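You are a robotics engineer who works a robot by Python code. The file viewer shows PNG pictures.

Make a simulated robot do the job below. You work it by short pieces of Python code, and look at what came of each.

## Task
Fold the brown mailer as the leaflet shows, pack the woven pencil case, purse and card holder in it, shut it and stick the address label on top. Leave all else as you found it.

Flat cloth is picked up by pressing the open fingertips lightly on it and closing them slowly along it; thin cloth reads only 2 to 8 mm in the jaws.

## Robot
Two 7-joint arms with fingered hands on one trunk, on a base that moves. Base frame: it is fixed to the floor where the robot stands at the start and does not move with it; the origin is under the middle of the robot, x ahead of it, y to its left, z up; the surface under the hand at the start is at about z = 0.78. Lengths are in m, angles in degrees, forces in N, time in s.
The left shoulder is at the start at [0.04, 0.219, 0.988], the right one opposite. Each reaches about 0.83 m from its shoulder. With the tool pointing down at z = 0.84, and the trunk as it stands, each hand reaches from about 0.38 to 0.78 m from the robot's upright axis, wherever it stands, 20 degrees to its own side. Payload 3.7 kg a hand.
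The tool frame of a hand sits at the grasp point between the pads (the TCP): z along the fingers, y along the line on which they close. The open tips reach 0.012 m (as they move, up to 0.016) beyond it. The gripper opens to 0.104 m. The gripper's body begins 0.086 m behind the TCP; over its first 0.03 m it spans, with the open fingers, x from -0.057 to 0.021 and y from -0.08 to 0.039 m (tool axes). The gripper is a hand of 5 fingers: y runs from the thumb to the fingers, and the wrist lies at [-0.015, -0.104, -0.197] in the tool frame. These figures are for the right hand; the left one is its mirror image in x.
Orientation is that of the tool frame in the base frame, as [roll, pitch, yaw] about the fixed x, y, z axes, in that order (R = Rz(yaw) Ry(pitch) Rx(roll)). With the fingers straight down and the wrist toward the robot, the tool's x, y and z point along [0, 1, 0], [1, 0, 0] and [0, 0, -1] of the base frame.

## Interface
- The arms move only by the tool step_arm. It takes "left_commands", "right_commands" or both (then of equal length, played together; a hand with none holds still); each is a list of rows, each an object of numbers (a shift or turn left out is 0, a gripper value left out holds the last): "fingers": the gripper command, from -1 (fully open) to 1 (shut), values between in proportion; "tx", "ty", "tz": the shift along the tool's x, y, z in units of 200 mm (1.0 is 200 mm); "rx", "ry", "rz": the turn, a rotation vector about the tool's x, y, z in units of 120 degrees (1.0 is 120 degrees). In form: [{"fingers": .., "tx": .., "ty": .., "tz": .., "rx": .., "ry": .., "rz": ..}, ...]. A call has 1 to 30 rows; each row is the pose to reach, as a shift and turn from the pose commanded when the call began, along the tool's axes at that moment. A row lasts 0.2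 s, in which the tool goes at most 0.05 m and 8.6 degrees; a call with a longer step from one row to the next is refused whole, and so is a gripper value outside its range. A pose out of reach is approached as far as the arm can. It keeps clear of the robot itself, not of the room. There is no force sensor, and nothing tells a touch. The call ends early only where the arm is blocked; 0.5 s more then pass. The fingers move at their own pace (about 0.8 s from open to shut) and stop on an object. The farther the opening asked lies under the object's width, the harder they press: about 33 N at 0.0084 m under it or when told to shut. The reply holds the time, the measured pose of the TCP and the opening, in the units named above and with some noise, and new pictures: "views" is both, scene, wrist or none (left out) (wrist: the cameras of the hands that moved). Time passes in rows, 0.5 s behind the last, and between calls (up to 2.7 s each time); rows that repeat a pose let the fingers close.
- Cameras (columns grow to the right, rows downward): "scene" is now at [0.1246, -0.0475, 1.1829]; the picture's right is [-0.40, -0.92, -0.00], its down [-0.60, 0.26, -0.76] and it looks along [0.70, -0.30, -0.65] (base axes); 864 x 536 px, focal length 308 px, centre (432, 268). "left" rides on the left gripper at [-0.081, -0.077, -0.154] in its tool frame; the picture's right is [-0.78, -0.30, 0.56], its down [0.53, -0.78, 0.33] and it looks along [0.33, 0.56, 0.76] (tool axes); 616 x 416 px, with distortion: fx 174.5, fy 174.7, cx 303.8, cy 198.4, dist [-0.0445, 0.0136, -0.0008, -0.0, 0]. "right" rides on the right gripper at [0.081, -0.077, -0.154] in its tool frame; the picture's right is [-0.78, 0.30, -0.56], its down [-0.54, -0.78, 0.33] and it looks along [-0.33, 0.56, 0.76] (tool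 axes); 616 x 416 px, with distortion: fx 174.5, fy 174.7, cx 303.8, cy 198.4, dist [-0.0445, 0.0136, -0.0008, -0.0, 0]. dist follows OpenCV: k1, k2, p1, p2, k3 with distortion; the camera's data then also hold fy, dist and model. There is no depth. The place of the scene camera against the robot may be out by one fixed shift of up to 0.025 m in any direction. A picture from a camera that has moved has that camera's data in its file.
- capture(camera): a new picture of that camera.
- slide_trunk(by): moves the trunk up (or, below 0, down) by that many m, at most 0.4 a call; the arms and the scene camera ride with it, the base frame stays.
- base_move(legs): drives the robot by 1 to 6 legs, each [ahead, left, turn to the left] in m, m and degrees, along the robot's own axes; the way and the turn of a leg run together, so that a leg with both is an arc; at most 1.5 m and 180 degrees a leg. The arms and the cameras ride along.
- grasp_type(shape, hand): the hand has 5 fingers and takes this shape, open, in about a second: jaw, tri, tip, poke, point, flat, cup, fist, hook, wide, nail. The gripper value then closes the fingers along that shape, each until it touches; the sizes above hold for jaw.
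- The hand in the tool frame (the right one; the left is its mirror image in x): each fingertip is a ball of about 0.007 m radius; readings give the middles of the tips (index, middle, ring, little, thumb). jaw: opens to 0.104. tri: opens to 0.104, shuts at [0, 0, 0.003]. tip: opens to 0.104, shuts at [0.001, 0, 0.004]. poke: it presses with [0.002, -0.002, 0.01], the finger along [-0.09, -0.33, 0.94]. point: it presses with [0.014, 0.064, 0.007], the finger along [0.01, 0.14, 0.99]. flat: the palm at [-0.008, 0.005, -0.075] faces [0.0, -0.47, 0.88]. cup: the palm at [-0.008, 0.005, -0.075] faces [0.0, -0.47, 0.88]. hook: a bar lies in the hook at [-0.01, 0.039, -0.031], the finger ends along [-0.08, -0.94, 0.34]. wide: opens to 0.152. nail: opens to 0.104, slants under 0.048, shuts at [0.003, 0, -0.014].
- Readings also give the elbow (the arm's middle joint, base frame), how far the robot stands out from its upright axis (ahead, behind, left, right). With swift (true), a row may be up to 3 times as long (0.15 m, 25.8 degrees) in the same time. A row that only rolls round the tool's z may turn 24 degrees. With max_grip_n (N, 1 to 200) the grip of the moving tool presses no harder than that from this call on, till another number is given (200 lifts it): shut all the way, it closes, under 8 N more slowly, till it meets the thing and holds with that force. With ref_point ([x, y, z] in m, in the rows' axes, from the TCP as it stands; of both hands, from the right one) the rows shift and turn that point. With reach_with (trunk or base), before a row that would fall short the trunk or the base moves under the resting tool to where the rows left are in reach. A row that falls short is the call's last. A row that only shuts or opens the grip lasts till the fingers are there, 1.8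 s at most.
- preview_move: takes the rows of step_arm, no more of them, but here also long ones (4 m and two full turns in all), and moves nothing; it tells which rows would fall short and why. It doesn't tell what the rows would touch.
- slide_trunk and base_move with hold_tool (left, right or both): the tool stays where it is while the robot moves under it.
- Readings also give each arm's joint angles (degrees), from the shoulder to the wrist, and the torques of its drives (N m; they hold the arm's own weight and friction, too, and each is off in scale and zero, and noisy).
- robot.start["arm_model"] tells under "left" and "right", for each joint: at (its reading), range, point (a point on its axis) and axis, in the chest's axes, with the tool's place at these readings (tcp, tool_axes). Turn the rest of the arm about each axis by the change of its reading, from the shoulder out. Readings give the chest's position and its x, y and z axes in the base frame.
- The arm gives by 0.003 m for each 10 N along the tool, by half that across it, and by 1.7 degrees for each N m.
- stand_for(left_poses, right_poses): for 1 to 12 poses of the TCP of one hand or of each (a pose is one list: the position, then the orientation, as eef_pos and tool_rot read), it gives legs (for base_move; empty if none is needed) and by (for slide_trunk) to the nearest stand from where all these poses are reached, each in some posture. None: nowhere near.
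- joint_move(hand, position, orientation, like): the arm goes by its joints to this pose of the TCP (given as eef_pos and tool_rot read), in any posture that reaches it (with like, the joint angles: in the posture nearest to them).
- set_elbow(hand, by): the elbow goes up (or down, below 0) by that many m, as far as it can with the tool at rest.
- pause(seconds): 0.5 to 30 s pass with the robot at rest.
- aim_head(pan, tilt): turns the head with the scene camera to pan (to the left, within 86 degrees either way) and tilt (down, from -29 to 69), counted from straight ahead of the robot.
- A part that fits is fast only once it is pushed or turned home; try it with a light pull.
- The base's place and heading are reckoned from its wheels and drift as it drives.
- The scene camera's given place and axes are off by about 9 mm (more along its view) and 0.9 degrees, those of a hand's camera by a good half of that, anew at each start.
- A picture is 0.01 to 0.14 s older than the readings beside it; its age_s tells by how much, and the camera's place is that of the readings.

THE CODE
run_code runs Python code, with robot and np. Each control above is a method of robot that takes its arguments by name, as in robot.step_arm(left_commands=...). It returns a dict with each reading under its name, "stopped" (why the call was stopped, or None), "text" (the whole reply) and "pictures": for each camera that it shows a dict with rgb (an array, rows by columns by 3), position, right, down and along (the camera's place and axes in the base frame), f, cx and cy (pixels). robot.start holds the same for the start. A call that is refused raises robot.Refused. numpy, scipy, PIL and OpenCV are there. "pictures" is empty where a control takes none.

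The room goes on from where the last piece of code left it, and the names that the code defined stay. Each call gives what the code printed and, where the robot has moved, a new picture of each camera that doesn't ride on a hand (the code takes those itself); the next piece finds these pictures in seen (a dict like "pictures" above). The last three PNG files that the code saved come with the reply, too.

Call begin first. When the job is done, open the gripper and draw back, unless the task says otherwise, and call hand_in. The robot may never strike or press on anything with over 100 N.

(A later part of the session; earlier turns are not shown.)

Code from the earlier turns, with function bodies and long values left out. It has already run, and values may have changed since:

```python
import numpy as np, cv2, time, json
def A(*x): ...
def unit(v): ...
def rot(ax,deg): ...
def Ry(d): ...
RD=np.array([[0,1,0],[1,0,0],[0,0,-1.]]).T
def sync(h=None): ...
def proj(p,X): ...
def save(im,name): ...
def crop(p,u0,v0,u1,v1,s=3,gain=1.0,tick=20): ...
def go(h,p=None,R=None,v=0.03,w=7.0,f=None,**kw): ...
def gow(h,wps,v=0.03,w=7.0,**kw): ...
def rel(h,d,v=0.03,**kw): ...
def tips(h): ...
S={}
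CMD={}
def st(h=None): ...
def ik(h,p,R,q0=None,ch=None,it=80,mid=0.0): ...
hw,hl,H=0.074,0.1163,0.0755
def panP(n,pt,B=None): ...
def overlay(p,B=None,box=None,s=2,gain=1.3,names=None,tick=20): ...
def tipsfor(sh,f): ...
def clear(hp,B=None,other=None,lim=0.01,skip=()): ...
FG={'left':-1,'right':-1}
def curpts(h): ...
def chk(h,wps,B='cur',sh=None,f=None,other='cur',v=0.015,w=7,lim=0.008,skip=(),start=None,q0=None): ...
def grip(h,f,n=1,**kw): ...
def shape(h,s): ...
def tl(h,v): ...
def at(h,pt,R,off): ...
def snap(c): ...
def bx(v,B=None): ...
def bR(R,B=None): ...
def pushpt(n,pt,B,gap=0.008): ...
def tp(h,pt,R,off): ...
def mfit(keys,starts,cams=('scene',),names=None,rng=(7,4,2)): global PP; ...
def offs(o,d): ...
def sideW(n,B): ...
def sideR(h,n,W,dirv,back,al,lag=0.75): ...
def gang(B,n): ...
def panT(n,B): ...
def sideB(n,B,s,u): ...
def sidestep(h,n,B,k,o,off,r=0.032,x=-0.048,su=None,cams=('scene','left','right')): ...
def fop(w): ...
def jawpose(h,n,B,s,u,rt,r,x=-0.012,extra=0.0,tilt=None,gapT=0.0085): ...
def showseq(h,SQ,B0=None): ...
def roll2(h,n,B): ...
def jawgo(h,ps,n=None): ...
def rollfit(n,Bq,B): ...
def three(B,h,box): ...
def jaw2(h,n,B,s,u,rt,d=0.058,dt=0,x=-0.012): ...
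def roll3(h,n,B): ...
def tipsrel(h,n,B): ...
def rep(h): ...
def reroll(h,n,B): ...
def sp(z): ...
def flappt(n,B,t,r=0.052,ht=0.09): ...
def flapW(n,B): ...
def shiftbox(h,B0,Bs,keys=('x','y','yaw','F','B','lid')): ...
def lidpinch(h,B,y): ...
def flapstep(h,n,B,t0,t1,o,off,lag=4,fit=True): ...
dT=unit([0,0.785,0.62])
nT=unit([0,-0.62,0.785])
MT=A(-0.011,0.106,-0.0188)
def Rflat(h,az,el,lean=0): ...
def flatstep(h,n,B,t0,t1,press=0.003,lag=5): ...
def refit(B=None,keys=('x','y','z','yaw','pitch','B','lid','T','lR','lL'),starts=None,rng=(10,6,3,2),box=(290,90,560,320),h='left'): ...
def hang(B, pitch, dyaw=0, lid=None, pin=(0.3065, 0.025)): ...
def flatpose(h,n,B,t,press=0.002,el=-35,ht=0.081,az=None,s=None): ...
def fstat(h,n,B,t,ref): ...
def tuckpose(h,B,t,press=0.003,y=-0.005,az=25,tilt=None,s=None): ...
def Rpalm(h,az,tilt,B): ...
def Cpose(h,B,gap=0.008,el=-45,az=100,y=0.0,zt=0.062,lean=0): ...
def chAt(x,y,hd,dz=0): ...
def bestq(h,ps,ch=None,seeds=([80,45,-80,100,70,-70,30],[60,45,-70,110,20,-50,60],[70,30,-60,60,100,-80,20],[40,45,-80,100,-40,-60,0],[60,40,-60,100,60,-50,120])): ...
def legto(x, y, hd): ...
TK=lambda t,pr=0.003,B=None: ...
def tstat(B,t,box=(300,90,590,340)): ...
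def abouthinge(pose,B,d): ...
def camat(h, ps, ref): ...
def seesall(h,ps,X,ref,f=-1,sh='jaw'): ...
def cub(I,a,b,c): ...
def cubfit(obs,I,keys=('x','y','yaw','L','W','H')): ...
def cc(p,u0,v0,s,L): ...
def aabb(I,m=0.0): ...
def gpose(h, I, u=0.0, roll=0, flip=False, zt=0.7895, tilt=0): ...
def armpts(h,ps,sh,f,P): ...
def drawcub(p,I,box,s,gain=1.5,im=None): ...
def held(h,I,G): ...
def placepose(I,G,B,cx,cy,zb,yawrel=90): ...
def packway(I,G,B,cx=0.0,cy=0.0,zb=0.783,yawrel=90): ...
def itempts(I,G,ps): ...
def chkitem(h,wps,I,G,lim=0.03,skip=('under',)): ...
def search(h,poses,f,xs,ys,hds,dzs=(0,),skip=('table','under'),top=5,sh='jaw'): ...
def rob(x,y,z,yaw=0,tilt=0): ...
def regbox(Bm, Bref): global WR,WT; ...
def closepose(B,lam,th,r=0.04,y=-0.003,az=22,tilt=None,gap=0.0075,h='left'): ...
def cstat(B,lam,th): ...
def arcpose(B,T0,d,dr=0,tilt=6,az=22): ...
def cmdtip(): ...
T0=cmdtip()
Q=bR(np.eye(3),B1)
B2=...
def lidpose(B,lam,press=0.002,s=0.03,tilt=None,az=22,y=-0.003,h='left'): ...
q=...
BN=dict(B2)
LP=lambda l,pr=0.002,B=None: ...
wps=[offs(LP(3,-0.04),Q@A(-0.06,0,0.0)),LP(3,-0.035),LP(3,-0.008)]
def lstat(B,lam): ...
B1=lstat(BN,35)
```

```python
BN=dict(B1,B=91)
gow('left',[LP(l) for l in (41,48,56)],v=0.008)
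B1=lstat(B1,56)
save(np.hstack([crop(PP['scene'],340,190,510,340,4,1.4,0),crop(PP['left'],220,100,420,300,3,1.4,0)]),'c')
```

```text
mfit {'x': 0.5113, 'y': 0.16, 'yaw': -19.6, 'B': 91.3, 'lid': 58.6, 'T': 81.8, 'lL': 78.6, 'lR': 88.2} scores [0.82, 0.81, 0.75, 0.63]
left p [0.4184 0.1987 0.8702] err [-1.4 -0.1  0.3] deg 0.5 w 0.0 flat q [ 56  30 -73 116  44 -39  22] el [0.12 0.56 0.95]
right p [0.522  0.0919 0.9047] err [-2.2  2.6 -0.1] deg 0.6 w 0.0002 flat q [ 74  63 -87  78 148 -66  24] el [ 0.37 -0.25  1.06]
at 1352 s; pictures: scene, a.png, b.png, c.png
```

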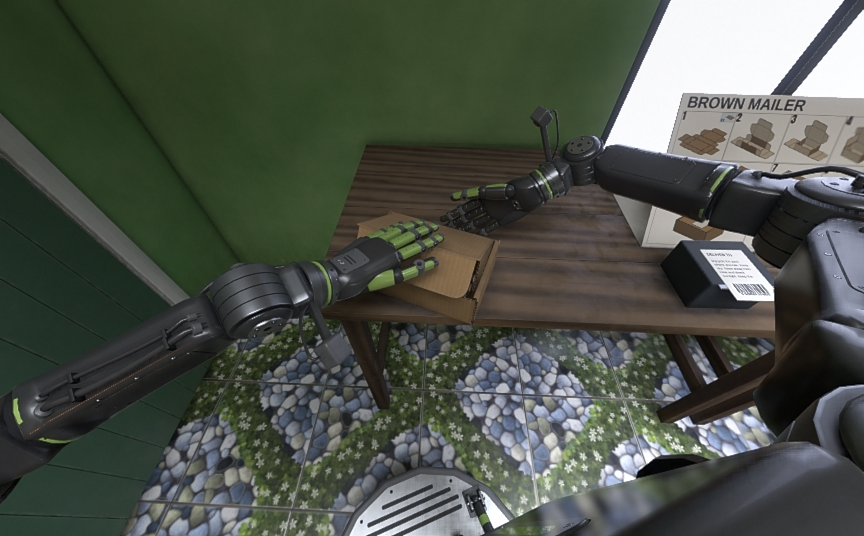

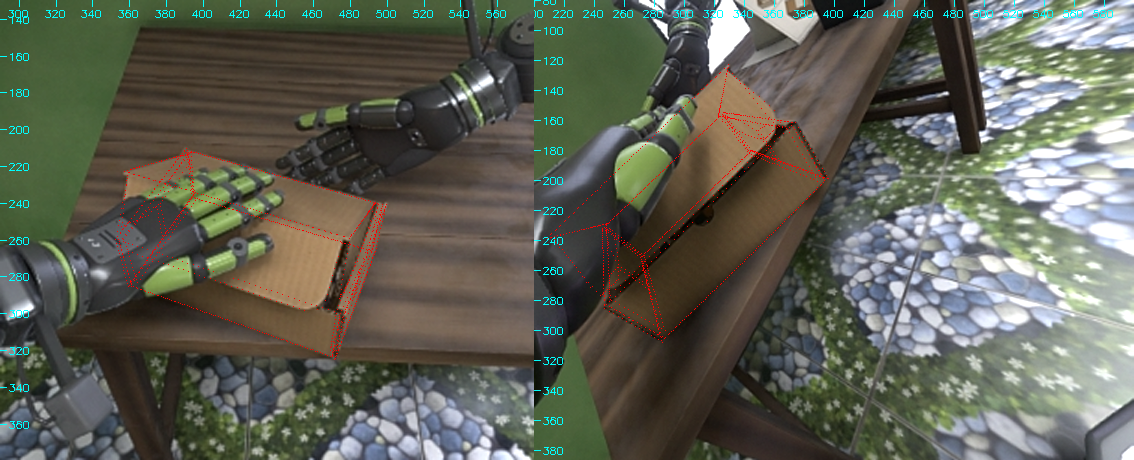

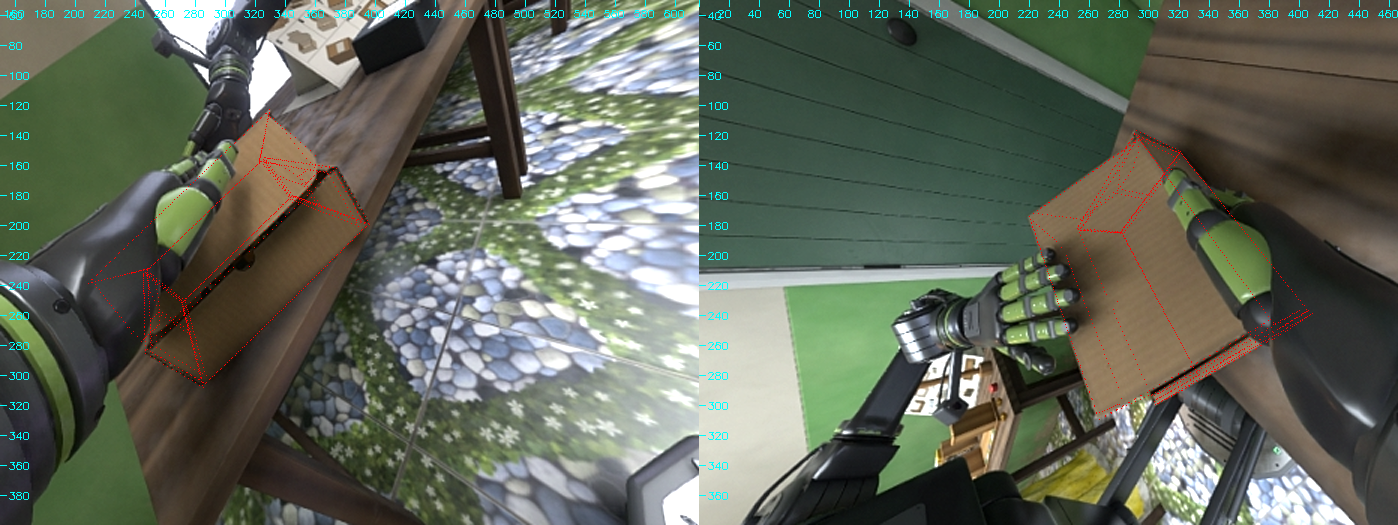

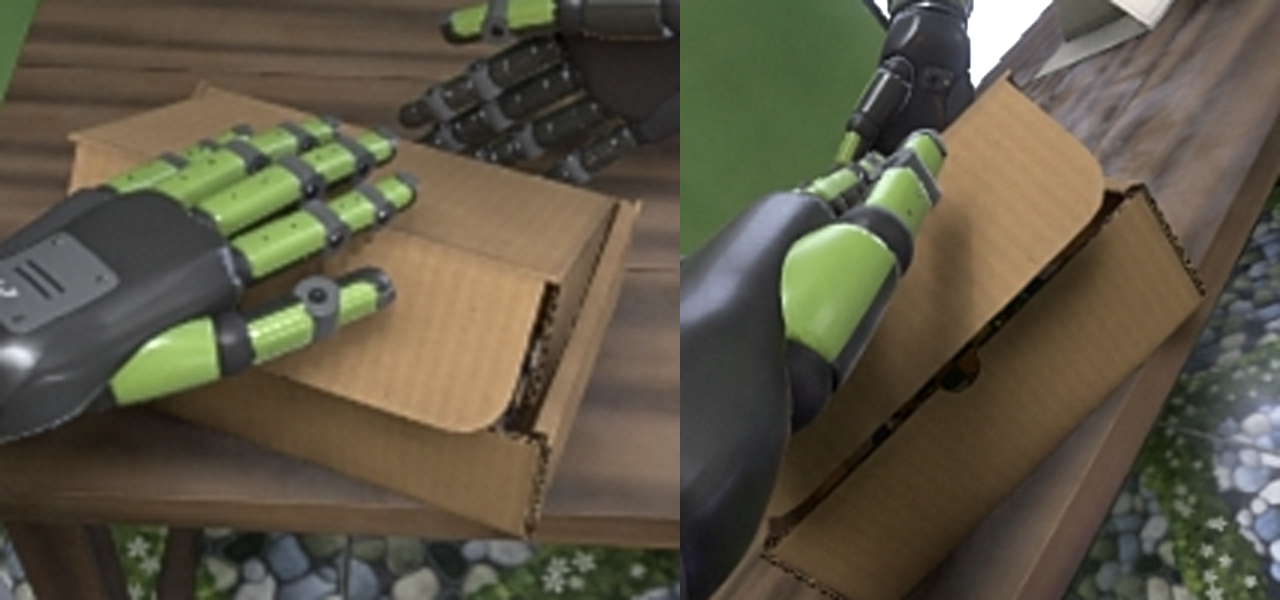

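```python
gow('left',[LP(l) for l in (62,69,75)],v=0.007)
B1=lstat(dict(B1,lL=90,lR=90),77)
gow('left',[LP(l,0.0) for l in (70,63,56,50)],v=0.007)
rel('left',Q@A(-0.02,0.0,0.03),v=0.01); rel('left',Q@A(-0.06,0.10,0.02))
B1=lstat(dict(B1,lL=90,lR=90),62)
```

```text
mfit {'x': 0.51, 'y': 0.1613, 'yaw': -18.7, 'B': 90.8, 'lid': 76.1, 'T': 80.1, 'lL': 87.5, 'lR': 88.8} scores [0.85, 0.85, 0.84, 0.84]
left p [0.4037 0.2032 0.8233] err [-1.6 -0.9 -0.3] deg 0.7 w 0.0 flat q [ 47  33 -74 116  35 -31  20] el [0.08 0.56 0.92]
right p [0.522  0.0919 0.9047] err [-2.2  2.6 -0.1] deg 0.6 w 0.0002 flat q [ 74  63 -87  78 148 -66  24] el [ 0.37 -0.25  1.06]
mfit {'x': 0.5104, 'y': 0.1611, 'yaw': -19.1, 'B': 91.7, 'lid': 51.7, 'T': 83.5, 'lL': 106.6, 'lR': 87.6} scores [0.82, 0.82, 0.82, 0.7]
left p [0.3848 0.3164 0.9367] err [-0.5 -0.5  1.8] deg 0.5 w 0.096 flat q [ 66  52 -69 122  78 -36   2] el [0.04 0.64 1.03]
right p [0.5221 0.0921 0.9045] err [-2.   2.8 -0.3] deg 0.6 w 0.0002 flat q [ 74  63 -87  78 148 -66  24] el [ 0.37 -0.26  1.06]
at 1359 s; pictures: scene, a.png, b.png
```

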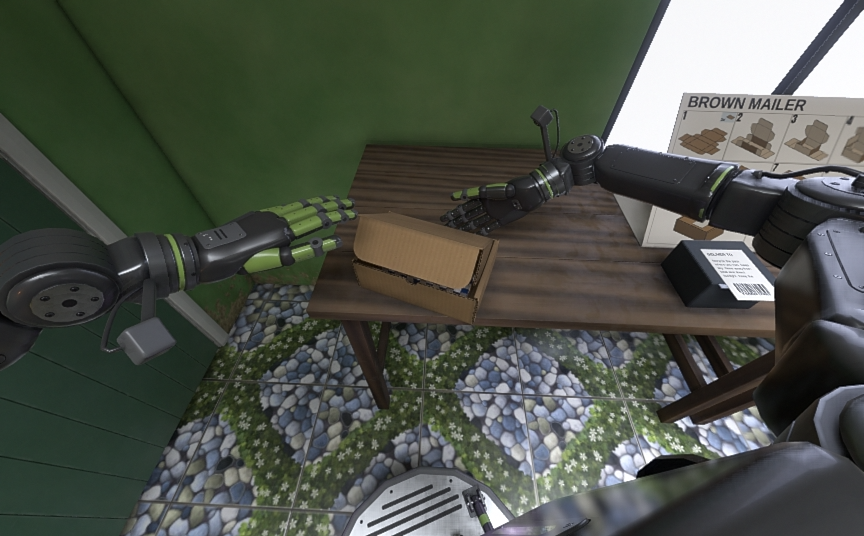

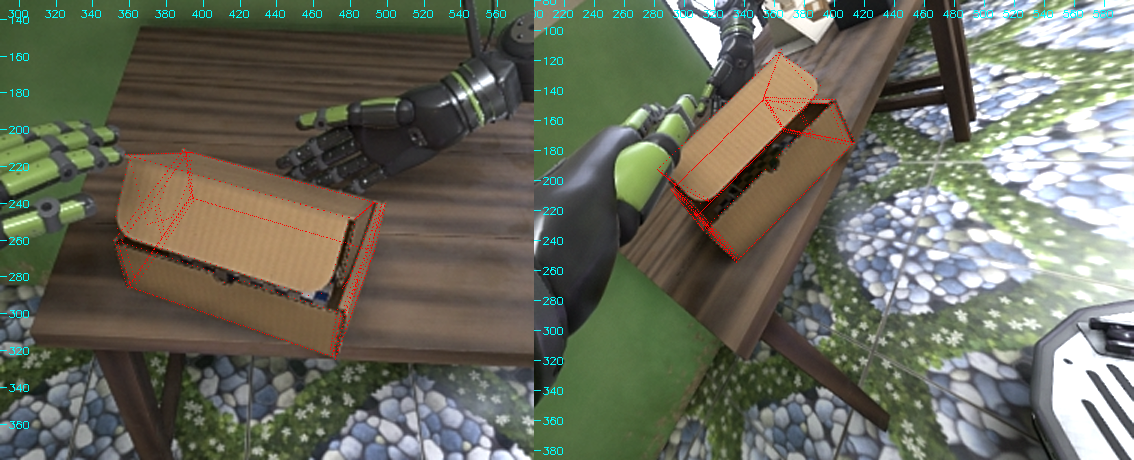

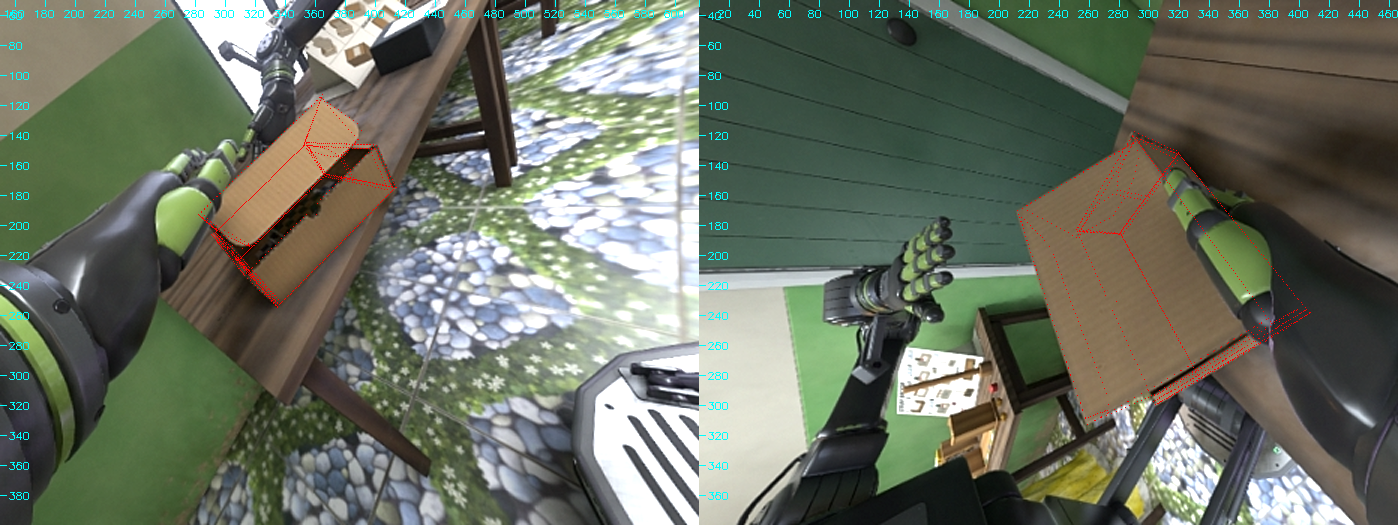

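```python
rel('left',Q@A(0.06,0.06,0.0))
p=snap('left'); uv=proj(p,bx([0,0.11,0.86]))[0].astype(int); box=(max(0,uv[0]-70),max(0,uv[1]-70),uv[0]+70,uv[1]+70)
B1=dict(B1,lL=90,lR=90)
save(np.hstack([crop(p,*box,5,1.6,0),overlay(p,B1,box=box,s=5,gain=1.6,tick=0,names=['lL','lid','T','pL','sL'])]),'a')
```

```text
at 1360 s; pictures: scene, a.png
```

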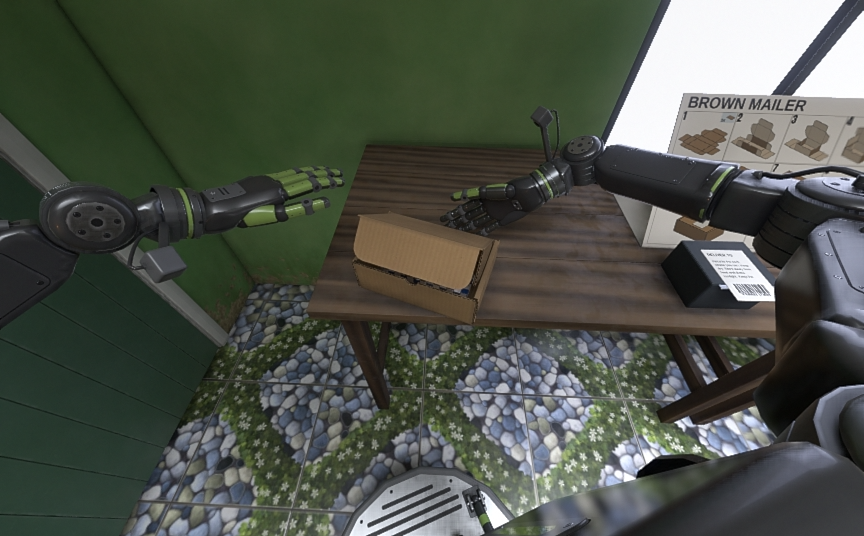

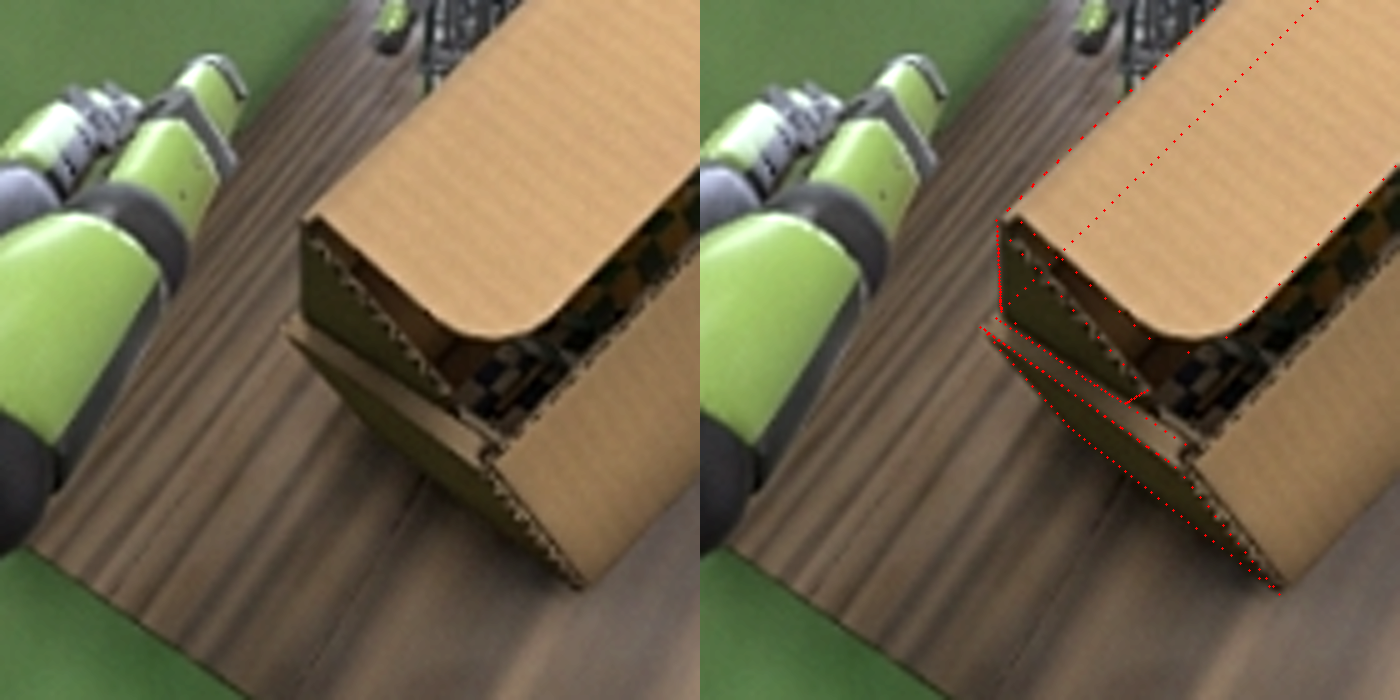

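```python
BN=dict(B1,B=91,lid=52.5,T=82)
CP=lambda l,t,r=0.04,B=None:closepose(B or BN,l,t,r=r,tilt=12)
ps=CP(52.5,82,0.042); t_,Qt=panT('T',BN)
wps=[offs(ps,-Qt[:,2]*0.05+Q@A(-0.01,0.05,0)),offs(ps,-Qt[:,2]*0.03),offs(ps,-Qt[:,2]*0.007)]
chk('left',wps,B=BN,f=1,lim=0.015); gow('left',wps,v=0.02); sync('left'); go('left',*offs(ps,-Qt[:,2]*0.004))
gow('left',[CP(l,t,0.042) for l,t in((53,84),(54.5,90),(56,96),(57,101),(57.5,104))],v=0.005)
def cstat(B,lam,th):
    Bn=refit(B,keys=('x','y','yaw','B','lid','T'),starts=[dict(B,lid=lam+dl,T=th+dt) for dl,dt in((0,0),(4,-4),(-5,-6),(0,-10),(53-lam,83-th))],h='left',box=(310,170,540,370),rng=(6,4,2))
    t,Q=panT('T',Bn); print('tips on tuck',np.round(((tips('left')[:3]-t)@Q-A(0.2935,0,0))*1000).astype(int).tolist(),'tuck tip',np.round((panP('T',(0.3635,0),Bn)-bx([0,0,0],Bn))@bR(np.eye(3),Bn),4)); st()
    save(np.hstack([crop(PP['scene'],340,200,510,340,4,1.4,0),crop(PP['left'],220,100,407,287,3,1.4,0)[:560],overlay(PP['right'],Bn,box=(160,80,384,360),s=2)]),'b'); return Bn
B1=cstat(BN,57,103)
```

```text
l [0.333 0.282 0.887] m10  
l [0.34  0.227 0.873] m10  
l [0.355 0.222 0.857] m13  T:f1/7
mfit {'x': 0.5166, 'y': 0.1585, 'yaw': -18.7, 'B': 91.2, 'lid': 59.7, 'T': 90.2} scores [0.8, 0.8, 0.8, 0.8]
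tips on tuck [[50, -32, -25], [42, -15, -7], [41, 8, -8]] tuck tip [-0.0873  0.      0.8655]
left p [0.3645 0.217  0.8287] err [-2.8 -0.6 -0. ] deg 0.3 w 0.096 flat q [ 45  38 -72 124  35 -36  22] el [0.06 0.58 0.93]
right p [0.522  0.092  0.9048] err [-2.1  2.8  0. ] deg 0.6 w 0.0002 flat q [ 74  63 -87  78 148 -66  24] el [ 0.37 -0.26  1.06]
at 1366 s; pictures: scene, a.png, b.png
```

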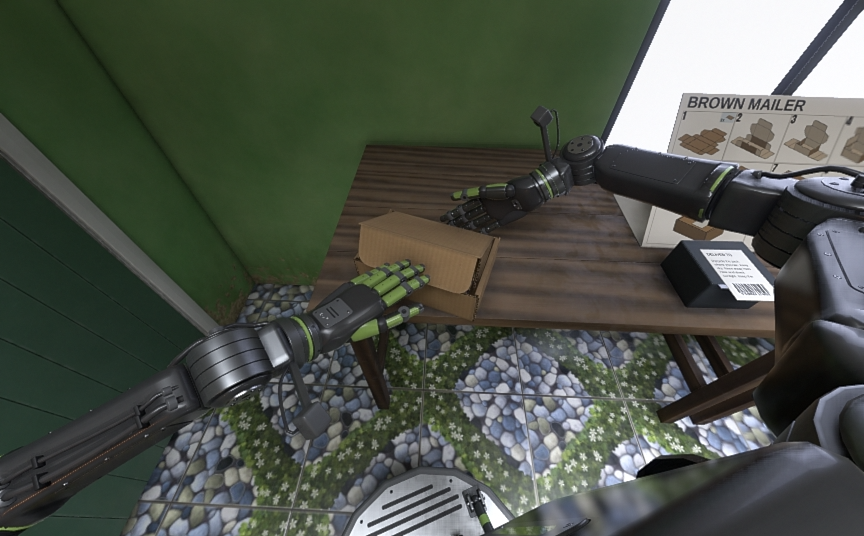

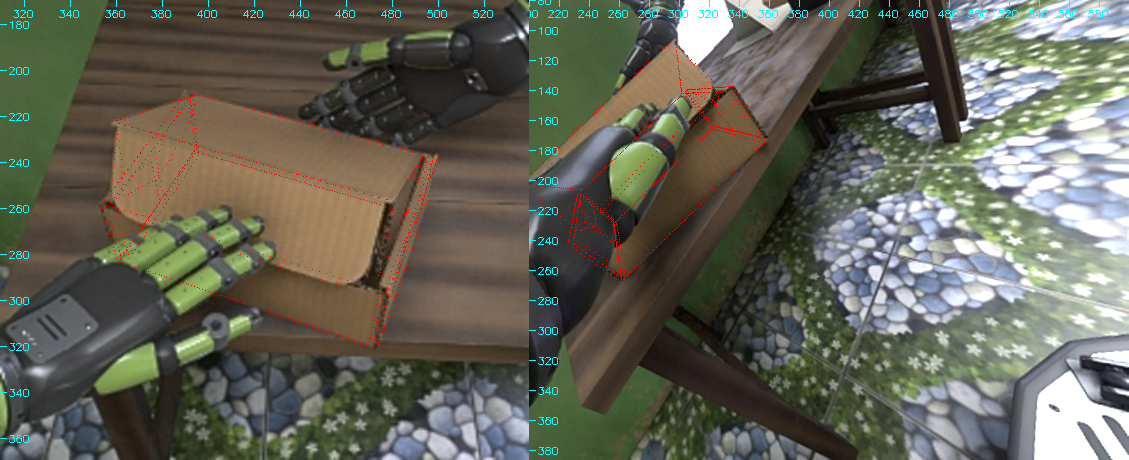

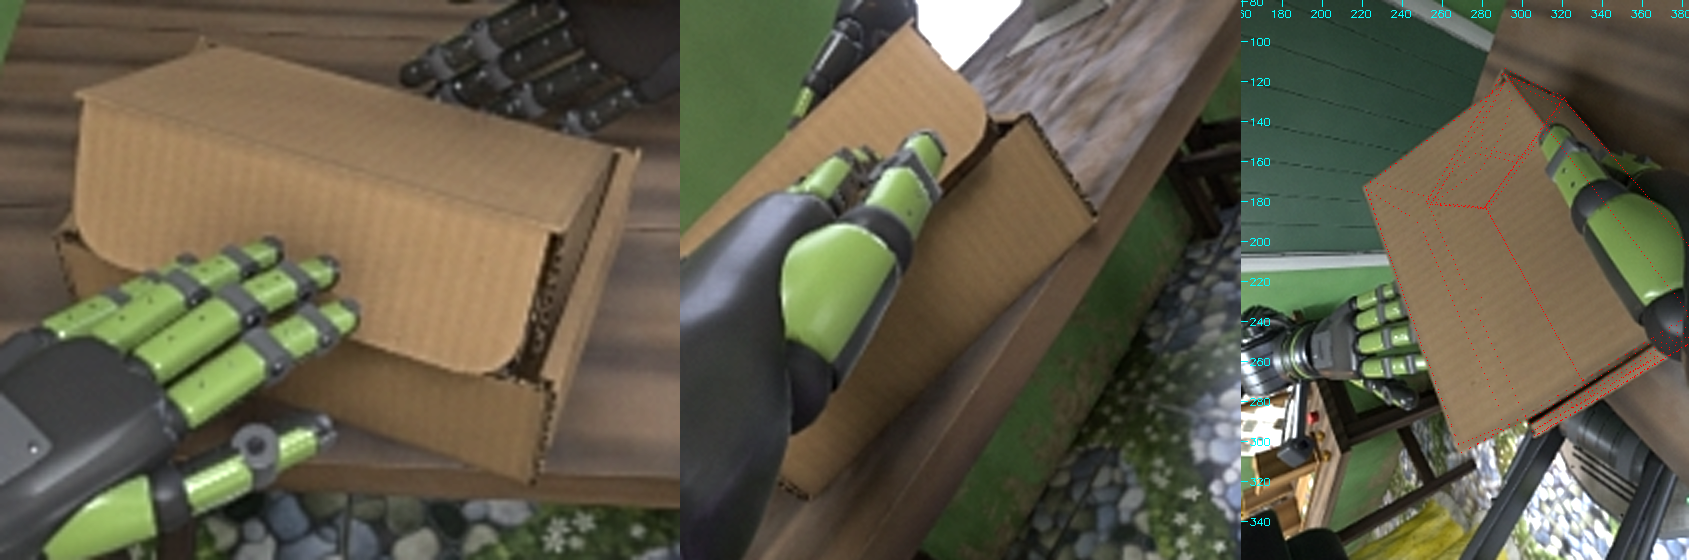

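```python
Q=bR(np.eye(3),B1); print(tips('left')[1:3])
rel('left',Q@A(0.005,0,-0.001),v=0.003); B1=cstat(B1,59,97)
rel('left',Q@A(0.005,0,-0.001),v=0.003); B1=cstat(B1,B1['lid']-1,B1['T']+7); print(tips('left')[1:3])
```

```text
[[0.4357 0.1697 0.893 ]
 [0.4437 0.1921 0.8945]]
mfit {'x': 0.5183, 'y': 0.1577, 'yaw': -18.8, 'B': 90.7, 'lid': 59.1, 'T': 96.7} scores [0.77, 0.77, 0.77, 0.77]
tips on tuck [[48, -33, -26], [41, -16, -8], [41, 7, -9]] tuck tip [-0.0793  0.      0.865 ]
left p [0.3705 0.2143 0.8285] err [-1.6 -1.7  0.8] deg 0.4 w 0.096 flat q [ 45  37 -72 123  35 -36  22] el [0.06 0.58 0.93]
right p [0.5221 0.0919 0.9049] err [-2.1  2.7  0.1] deg 0.6 w 0.0002 flat q [ 74  63 -87  78 147 -66  24] el [ 0.37 -0.26  1.06]
mfit {'x': 0.5201, 'y': 0.157, 'yaw': -18.7, 'B': 91.1, 'lid': 57.7, 'T': 99.7} scores [0.77, 0.77, 0.77, 0.77]
tips on tuck [[50, -32, -25], [43, -15, -5], [44, 8, -6]] tuck tip [-0.0763 -0.      0.8662]
left p [0.3751 0.2139 0.8269] err [-1.7 -0.6  0.2] deg 0.4 w 0.096 flat q [ 46  36 -72 122  35 -36  22] el [0.06 0.58 0.93]
right p [0.5238 0.0919 0.9047] err [-0.4  2.6 -0.1] deg 0.5 w 0.0002 flat q [ 74  63 -87  78 147 -65  24] el [ 0.37 -0.26  1.06]
[[0.4476 0.1653 0.8934]
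 [0.4545 0.1881 0.8928]]
at 1368 s; pictures: scene, a.png, b.png
```

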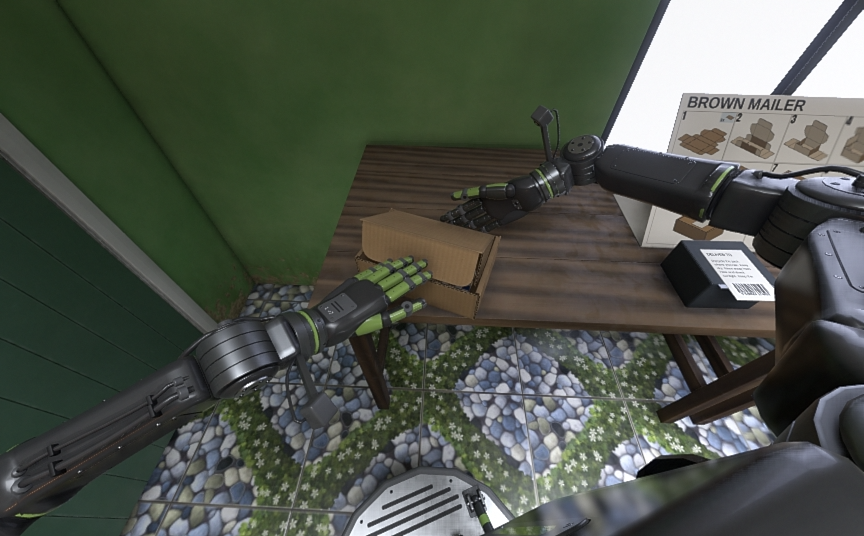

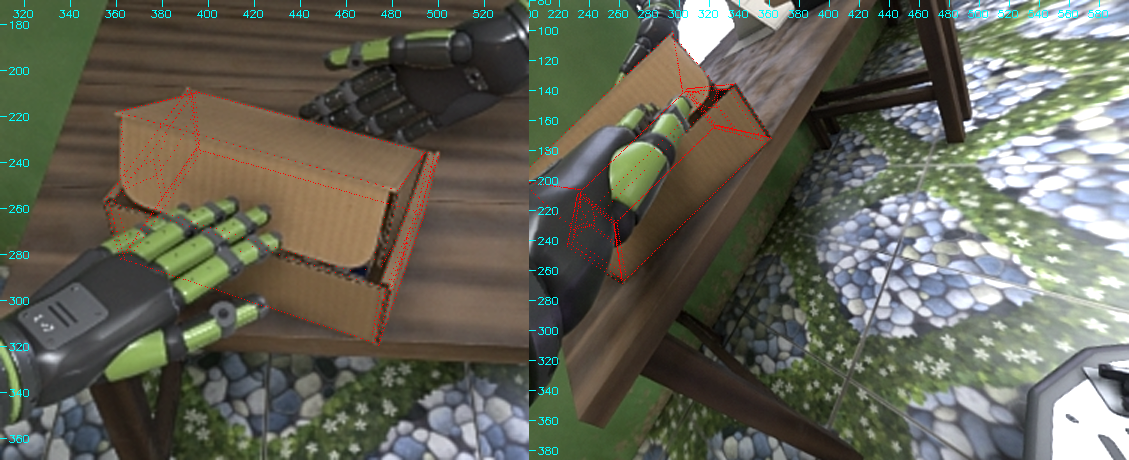

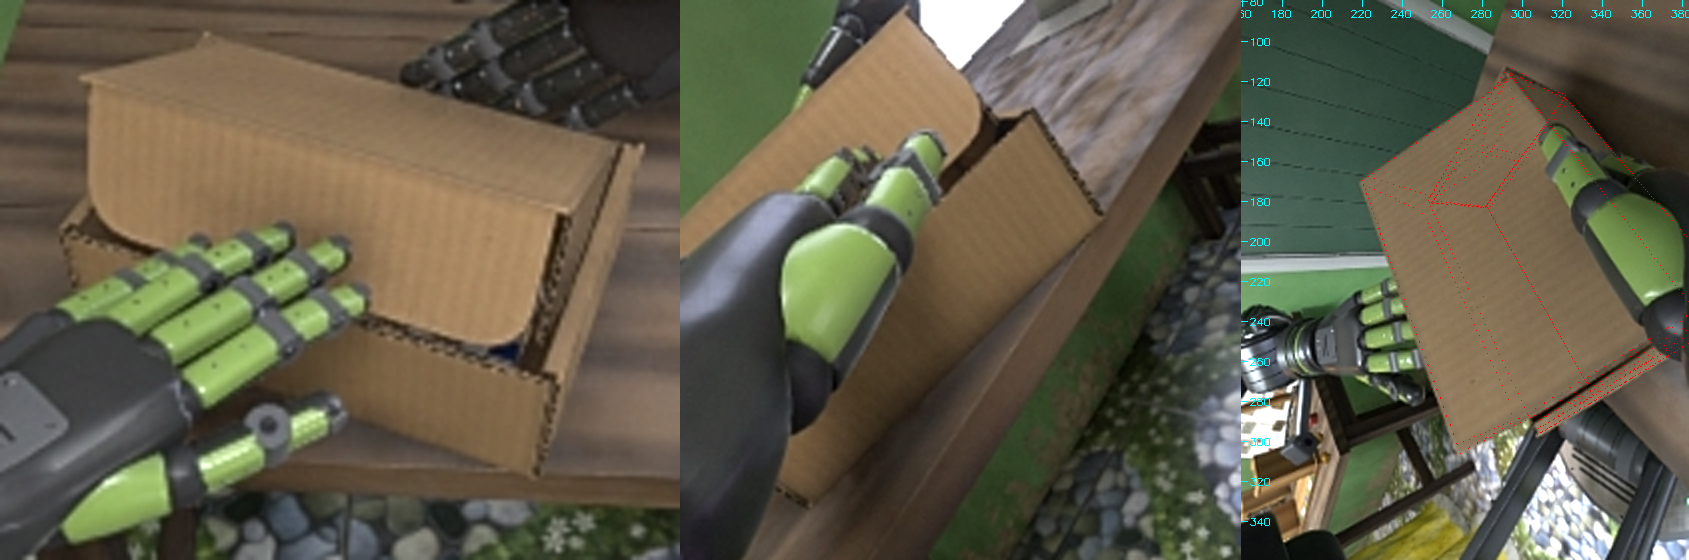

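```python
rel('left',Q@A(0.003,0,-0.005),v=0.003); B1=cstat(B1,59.5,106); print(tips('left')[1:3])
```

```text
mfit {'x': 0.5203, 'y': 0.1568, 'yaw': -18.7, 'B': 91.5, 'lid': 57.8, 'T': 105.6} scores [0.77, 0.77, 0.77, 0.77]
tips on tuck [[48, -32, -25], [48, -16, -4], [44, 8, -5]] tuck tip [-0.07    0.      0.8628]
left p [0.3792 0.2117 0.8235] err [-0.5 -1.8  1.8] deg 0.5 w 0.096 flat q [ 45  36 -72 121  35 -35  21] el [0.06 0.57 0.92]
right p [0.5234 0.0921 0.9047] err [-0.7  2.8 -0.1] deg 0.7 w 0.0002 flat q [ 74  63 -87  78 147 -66  24] el [ 0.37 -0.26  1.06]
[[0.4503 0.1633 0.8854]
 [0.4584 0.186  0.8896]]
at 1369 s; pictures: scene, a.png, b.png
```

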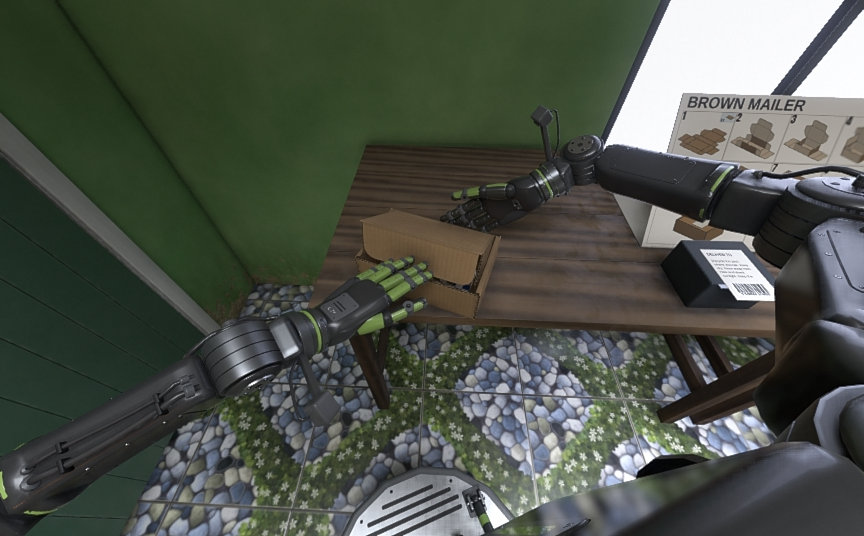

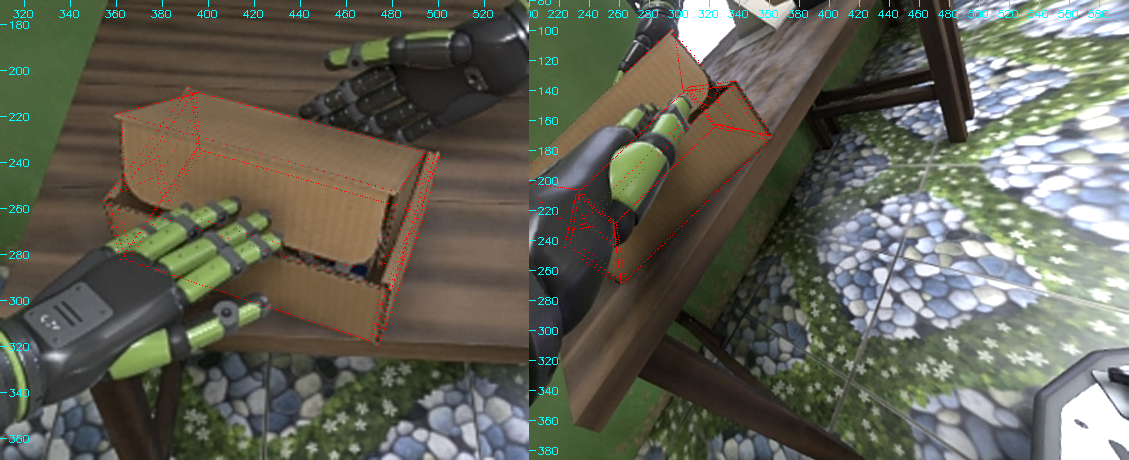

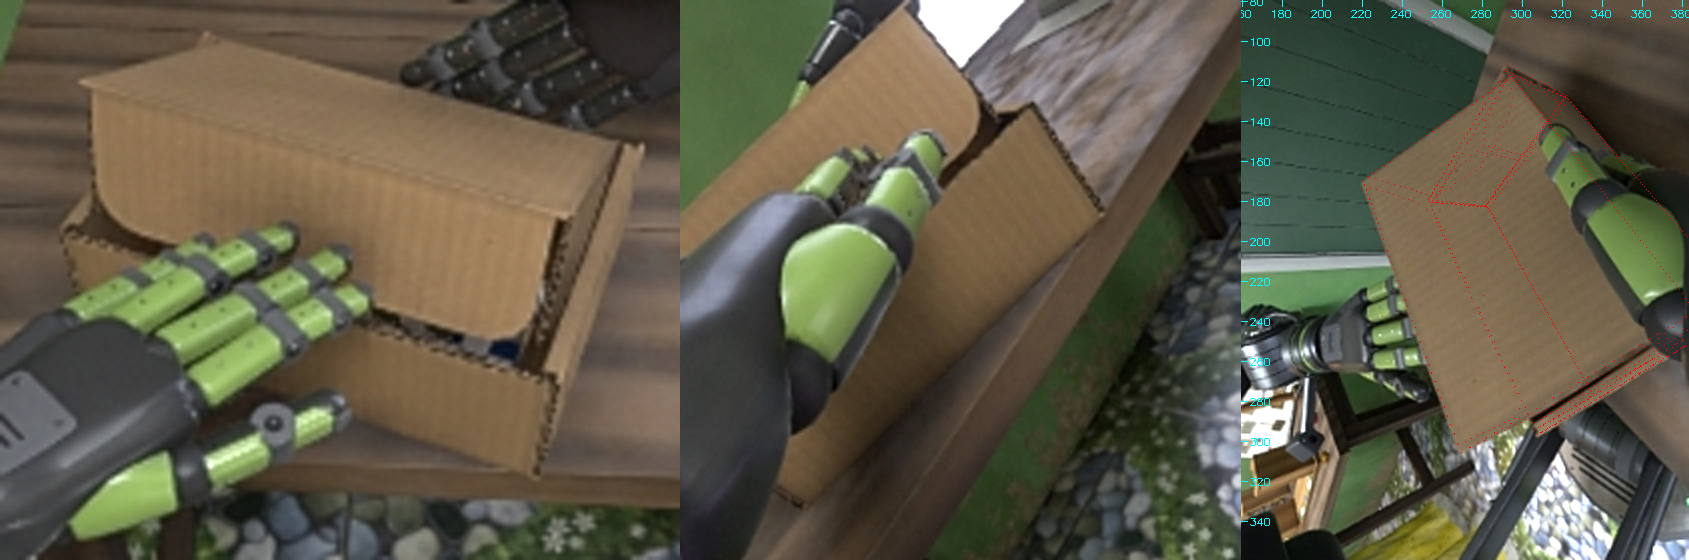

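```python
rel('left',Q@A(-0.0005,0,-0.006),v=0.003); B1=cstat(B1,60,106); print(tips('left')[1:3],S['left_fingertips'])
```

```text
mfit {'x': 0.52, 'y': 0.1565, 'yaw': -18.5, 'B': 91.6, 'lid': 58.5, 'T': 106.9} scores [0.79, 0.79, 0.79, 0.79]
tips on tuck [[54, -30, -25], [49, -15, -5], [50, 10, -6]] tuck tip [-0.0687 -0.      0.8604]
left p [0.3781 0.2133 0.8148] err [-1.  -0.3 -0.9] deg 0.3 w 0.096 flat q [ 44  36 -73 120  35 -34  21] el [0.06 0.57 0.92]
right p [0.5236 0.0921 0.9046] err [-0.5  2.8 -0.2] deg 0.7 w 0.0002 flat q [ 74  63 -87  78 147 -65  24] el [ 0.37 -0.26  1.06]
[[0.4502 0.1644 0.8821]
 [0.4573 0.1881 0.8813]] [[-0.0119, 0.0961, -0.0252], [0.0102, 0.1077, -0.0201], [0.0327, 0.0983, -0.0244], [0.054, 0.0741, -0.0344], [-0.0408, 0.0555, -0.0476]]
at 1370 s; pictures: scene, a.png, b.png
```

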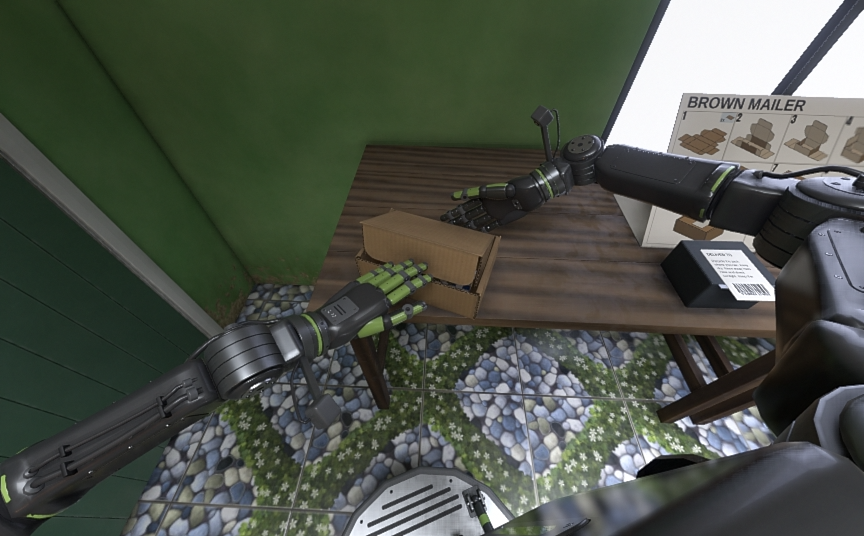

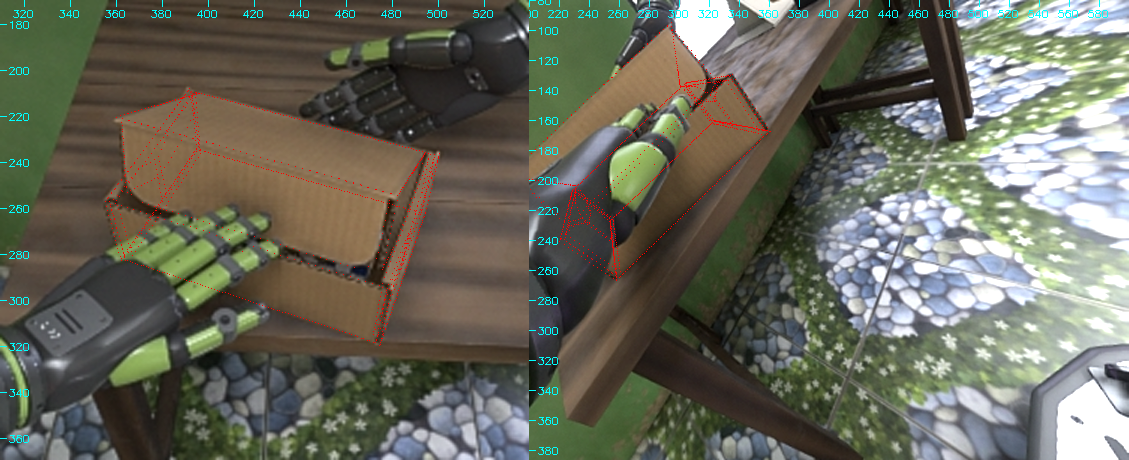

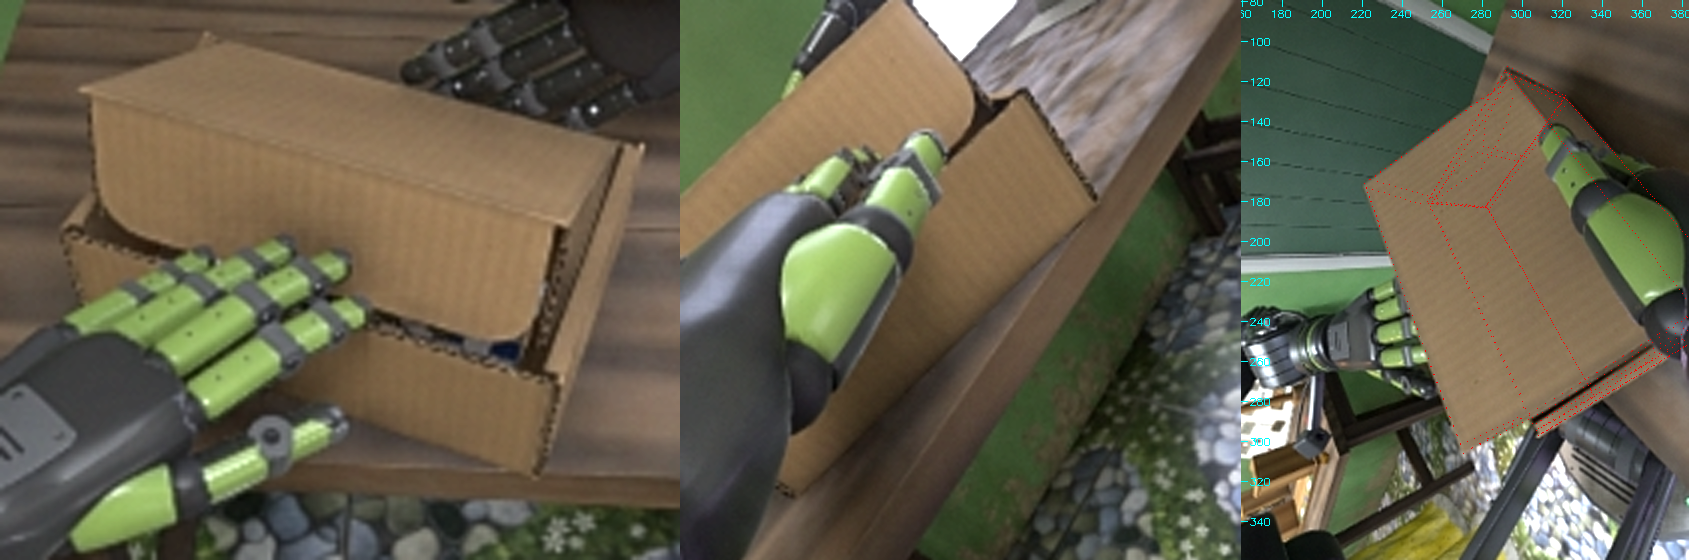

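```python
rel('left',Q@A(-0.012,0,0.006),v=0.004); rel('left',Q@A(-0.03,0,0.012),v=0.008); rel('left',Q@A(-0.02,0.02,0.10))
shape('left','jaw'); DW=0.061; grip('left',fop(DW-0.0136),3); print(S['left_fingertips'],S['left_grip_width'])
B1=refit(B1,keys=('x','y','yaw','B','lid','T'),starts=[dict(B1,lid=l,T=t) for l,t in((53,83),(56,85),(50,80))],h='left',box=(310,170,540,370),rng=(6,4,2))
def wedge(B,lam,th,rt,y=-0.005,gT=0.008,gF=0.008,verbose=False):
    Bt=dict(B,lid=lam,T=th); T=pushpt('T',(0.2935+rt,y),Bt,gT); ss=np.arange(0.005,0.08,0.0005)
    Fs=A([pushpt('lid',(0.2935-s,y),Bt,gF) for s in ss]); FT=A(S['left_fingertips']); tt=FT[4]; ff=FT[:2].mean(0); d=np.hypot(*(ff-tt)[1:])
    k=np.argmin(np.abs(np.linalg.norm(Fs-T,axis=1)-d)); F=Fs[k]; Qb=bR(np.eye(3),B); v=(F-T)@Qb
    a=np.degrees(np.arctan2(v[2],v[0]))+np.degrees(np.arctan2((ff-tt)[2],(ff-tt)[1])); R=Qb@Ry(-a)@RD
    if verbose: print('   s %.3f angle %.1f'%(ss[k],a),'T',np.round((T-bx([0,0,0],B))@Qb,4),'tip',np.round((panP('T',(0.3635,0),Bt)-bx([0,0,0],B))@Qb,4))
    return (T-R@tt,R)
BN=dict(B1,B=91.3); q=[70,30,-75,110,50,-60,50]
for lam,th,rt in((BN['lid'],BN['T'],0.04),(55,95,0.041),(58,106,0.042),(63,106,0.042),(67,102,0.041)):
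    ps=wedge(BN,lam,th,rt,verbose=True); q,ep,er,P=ik('left',*ps,q,mid=0.2); print(lam,th,np.round(ps[0],3),np.round(q).astype(int),clear(armpts('left',ps,'jaw',FG['left'],P),dict(BN,lid=lam,T=th),curpts('right'),0.012,skip=('under',)))
```

```text
[[-0.0068, 0.0307, 0.0039], [0.011, 0.0314, 0.0041], [0.0281, 0.0306, 0.0004], [0.0425, 0.0334, -0.0119], [-0.0001, -0.0318, 0.0032]] 0.0475
mfit {'x': 0.5146, 'y': 0.1584, 'yaw': -19.8, 'B': 91.5, 'lid': 50.4, 'T': 83.5} scores [0.8, 0.8, 0.8]
   s 0.029 angle 10.5 T [-0.0746 -0.005   0.9232] tip [-0.0901  0.      0.8963]
50.39182105999764 83.4723557340896 [0.472 0.169 0.932] [ 82  10 -81 104  46 -69  54] {'lid': ('f0', 0), 'T': ('f4', -1)}
   s 0.034 angle 18.9 T [-0.0742 -0.005   0.9045] tip [-0.0811  0.      0.8752]
55 95 [0.47  0.169 0.918] [ 75  13 -82 109  32 -66  58] {'lid': ('f1', -1), 'T': ('f4', -1)}
   s 0.041 angle 23.8 T [-0.0699 -0.005   0.8916] tip [-0.0693  0.      0.8625]
58 106 [0.473 0.168 0.907] [ 68  14 -80 111  23 -64  58] {'lid': ('f0', 0), 'T': ('f4', -1)}
   s 0.041 angle 28.8 T [-0.0724 -0.005   0.8791] tip [-0.0693  0.      0.8501]
63 106 [0.47  0.169 0.897] [ 61  15 -78 113  13 -61  57] {'lid': ('f0', 0), 'T': ('f4', -1)}
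   s 0.039 angle 31.4 T [-0.0763 -0.005   0.8709] tip [-0.0733  0.      0.8409]
67 102 [0.465 0.171 0.89 ] [ 55  16 -76 115   8 -60  55] {'F': ('f4', 7), 'lid': ('f0', 0), 'T': ('f4', -1)}
at 1377 s; pictures: scene, a.png
```

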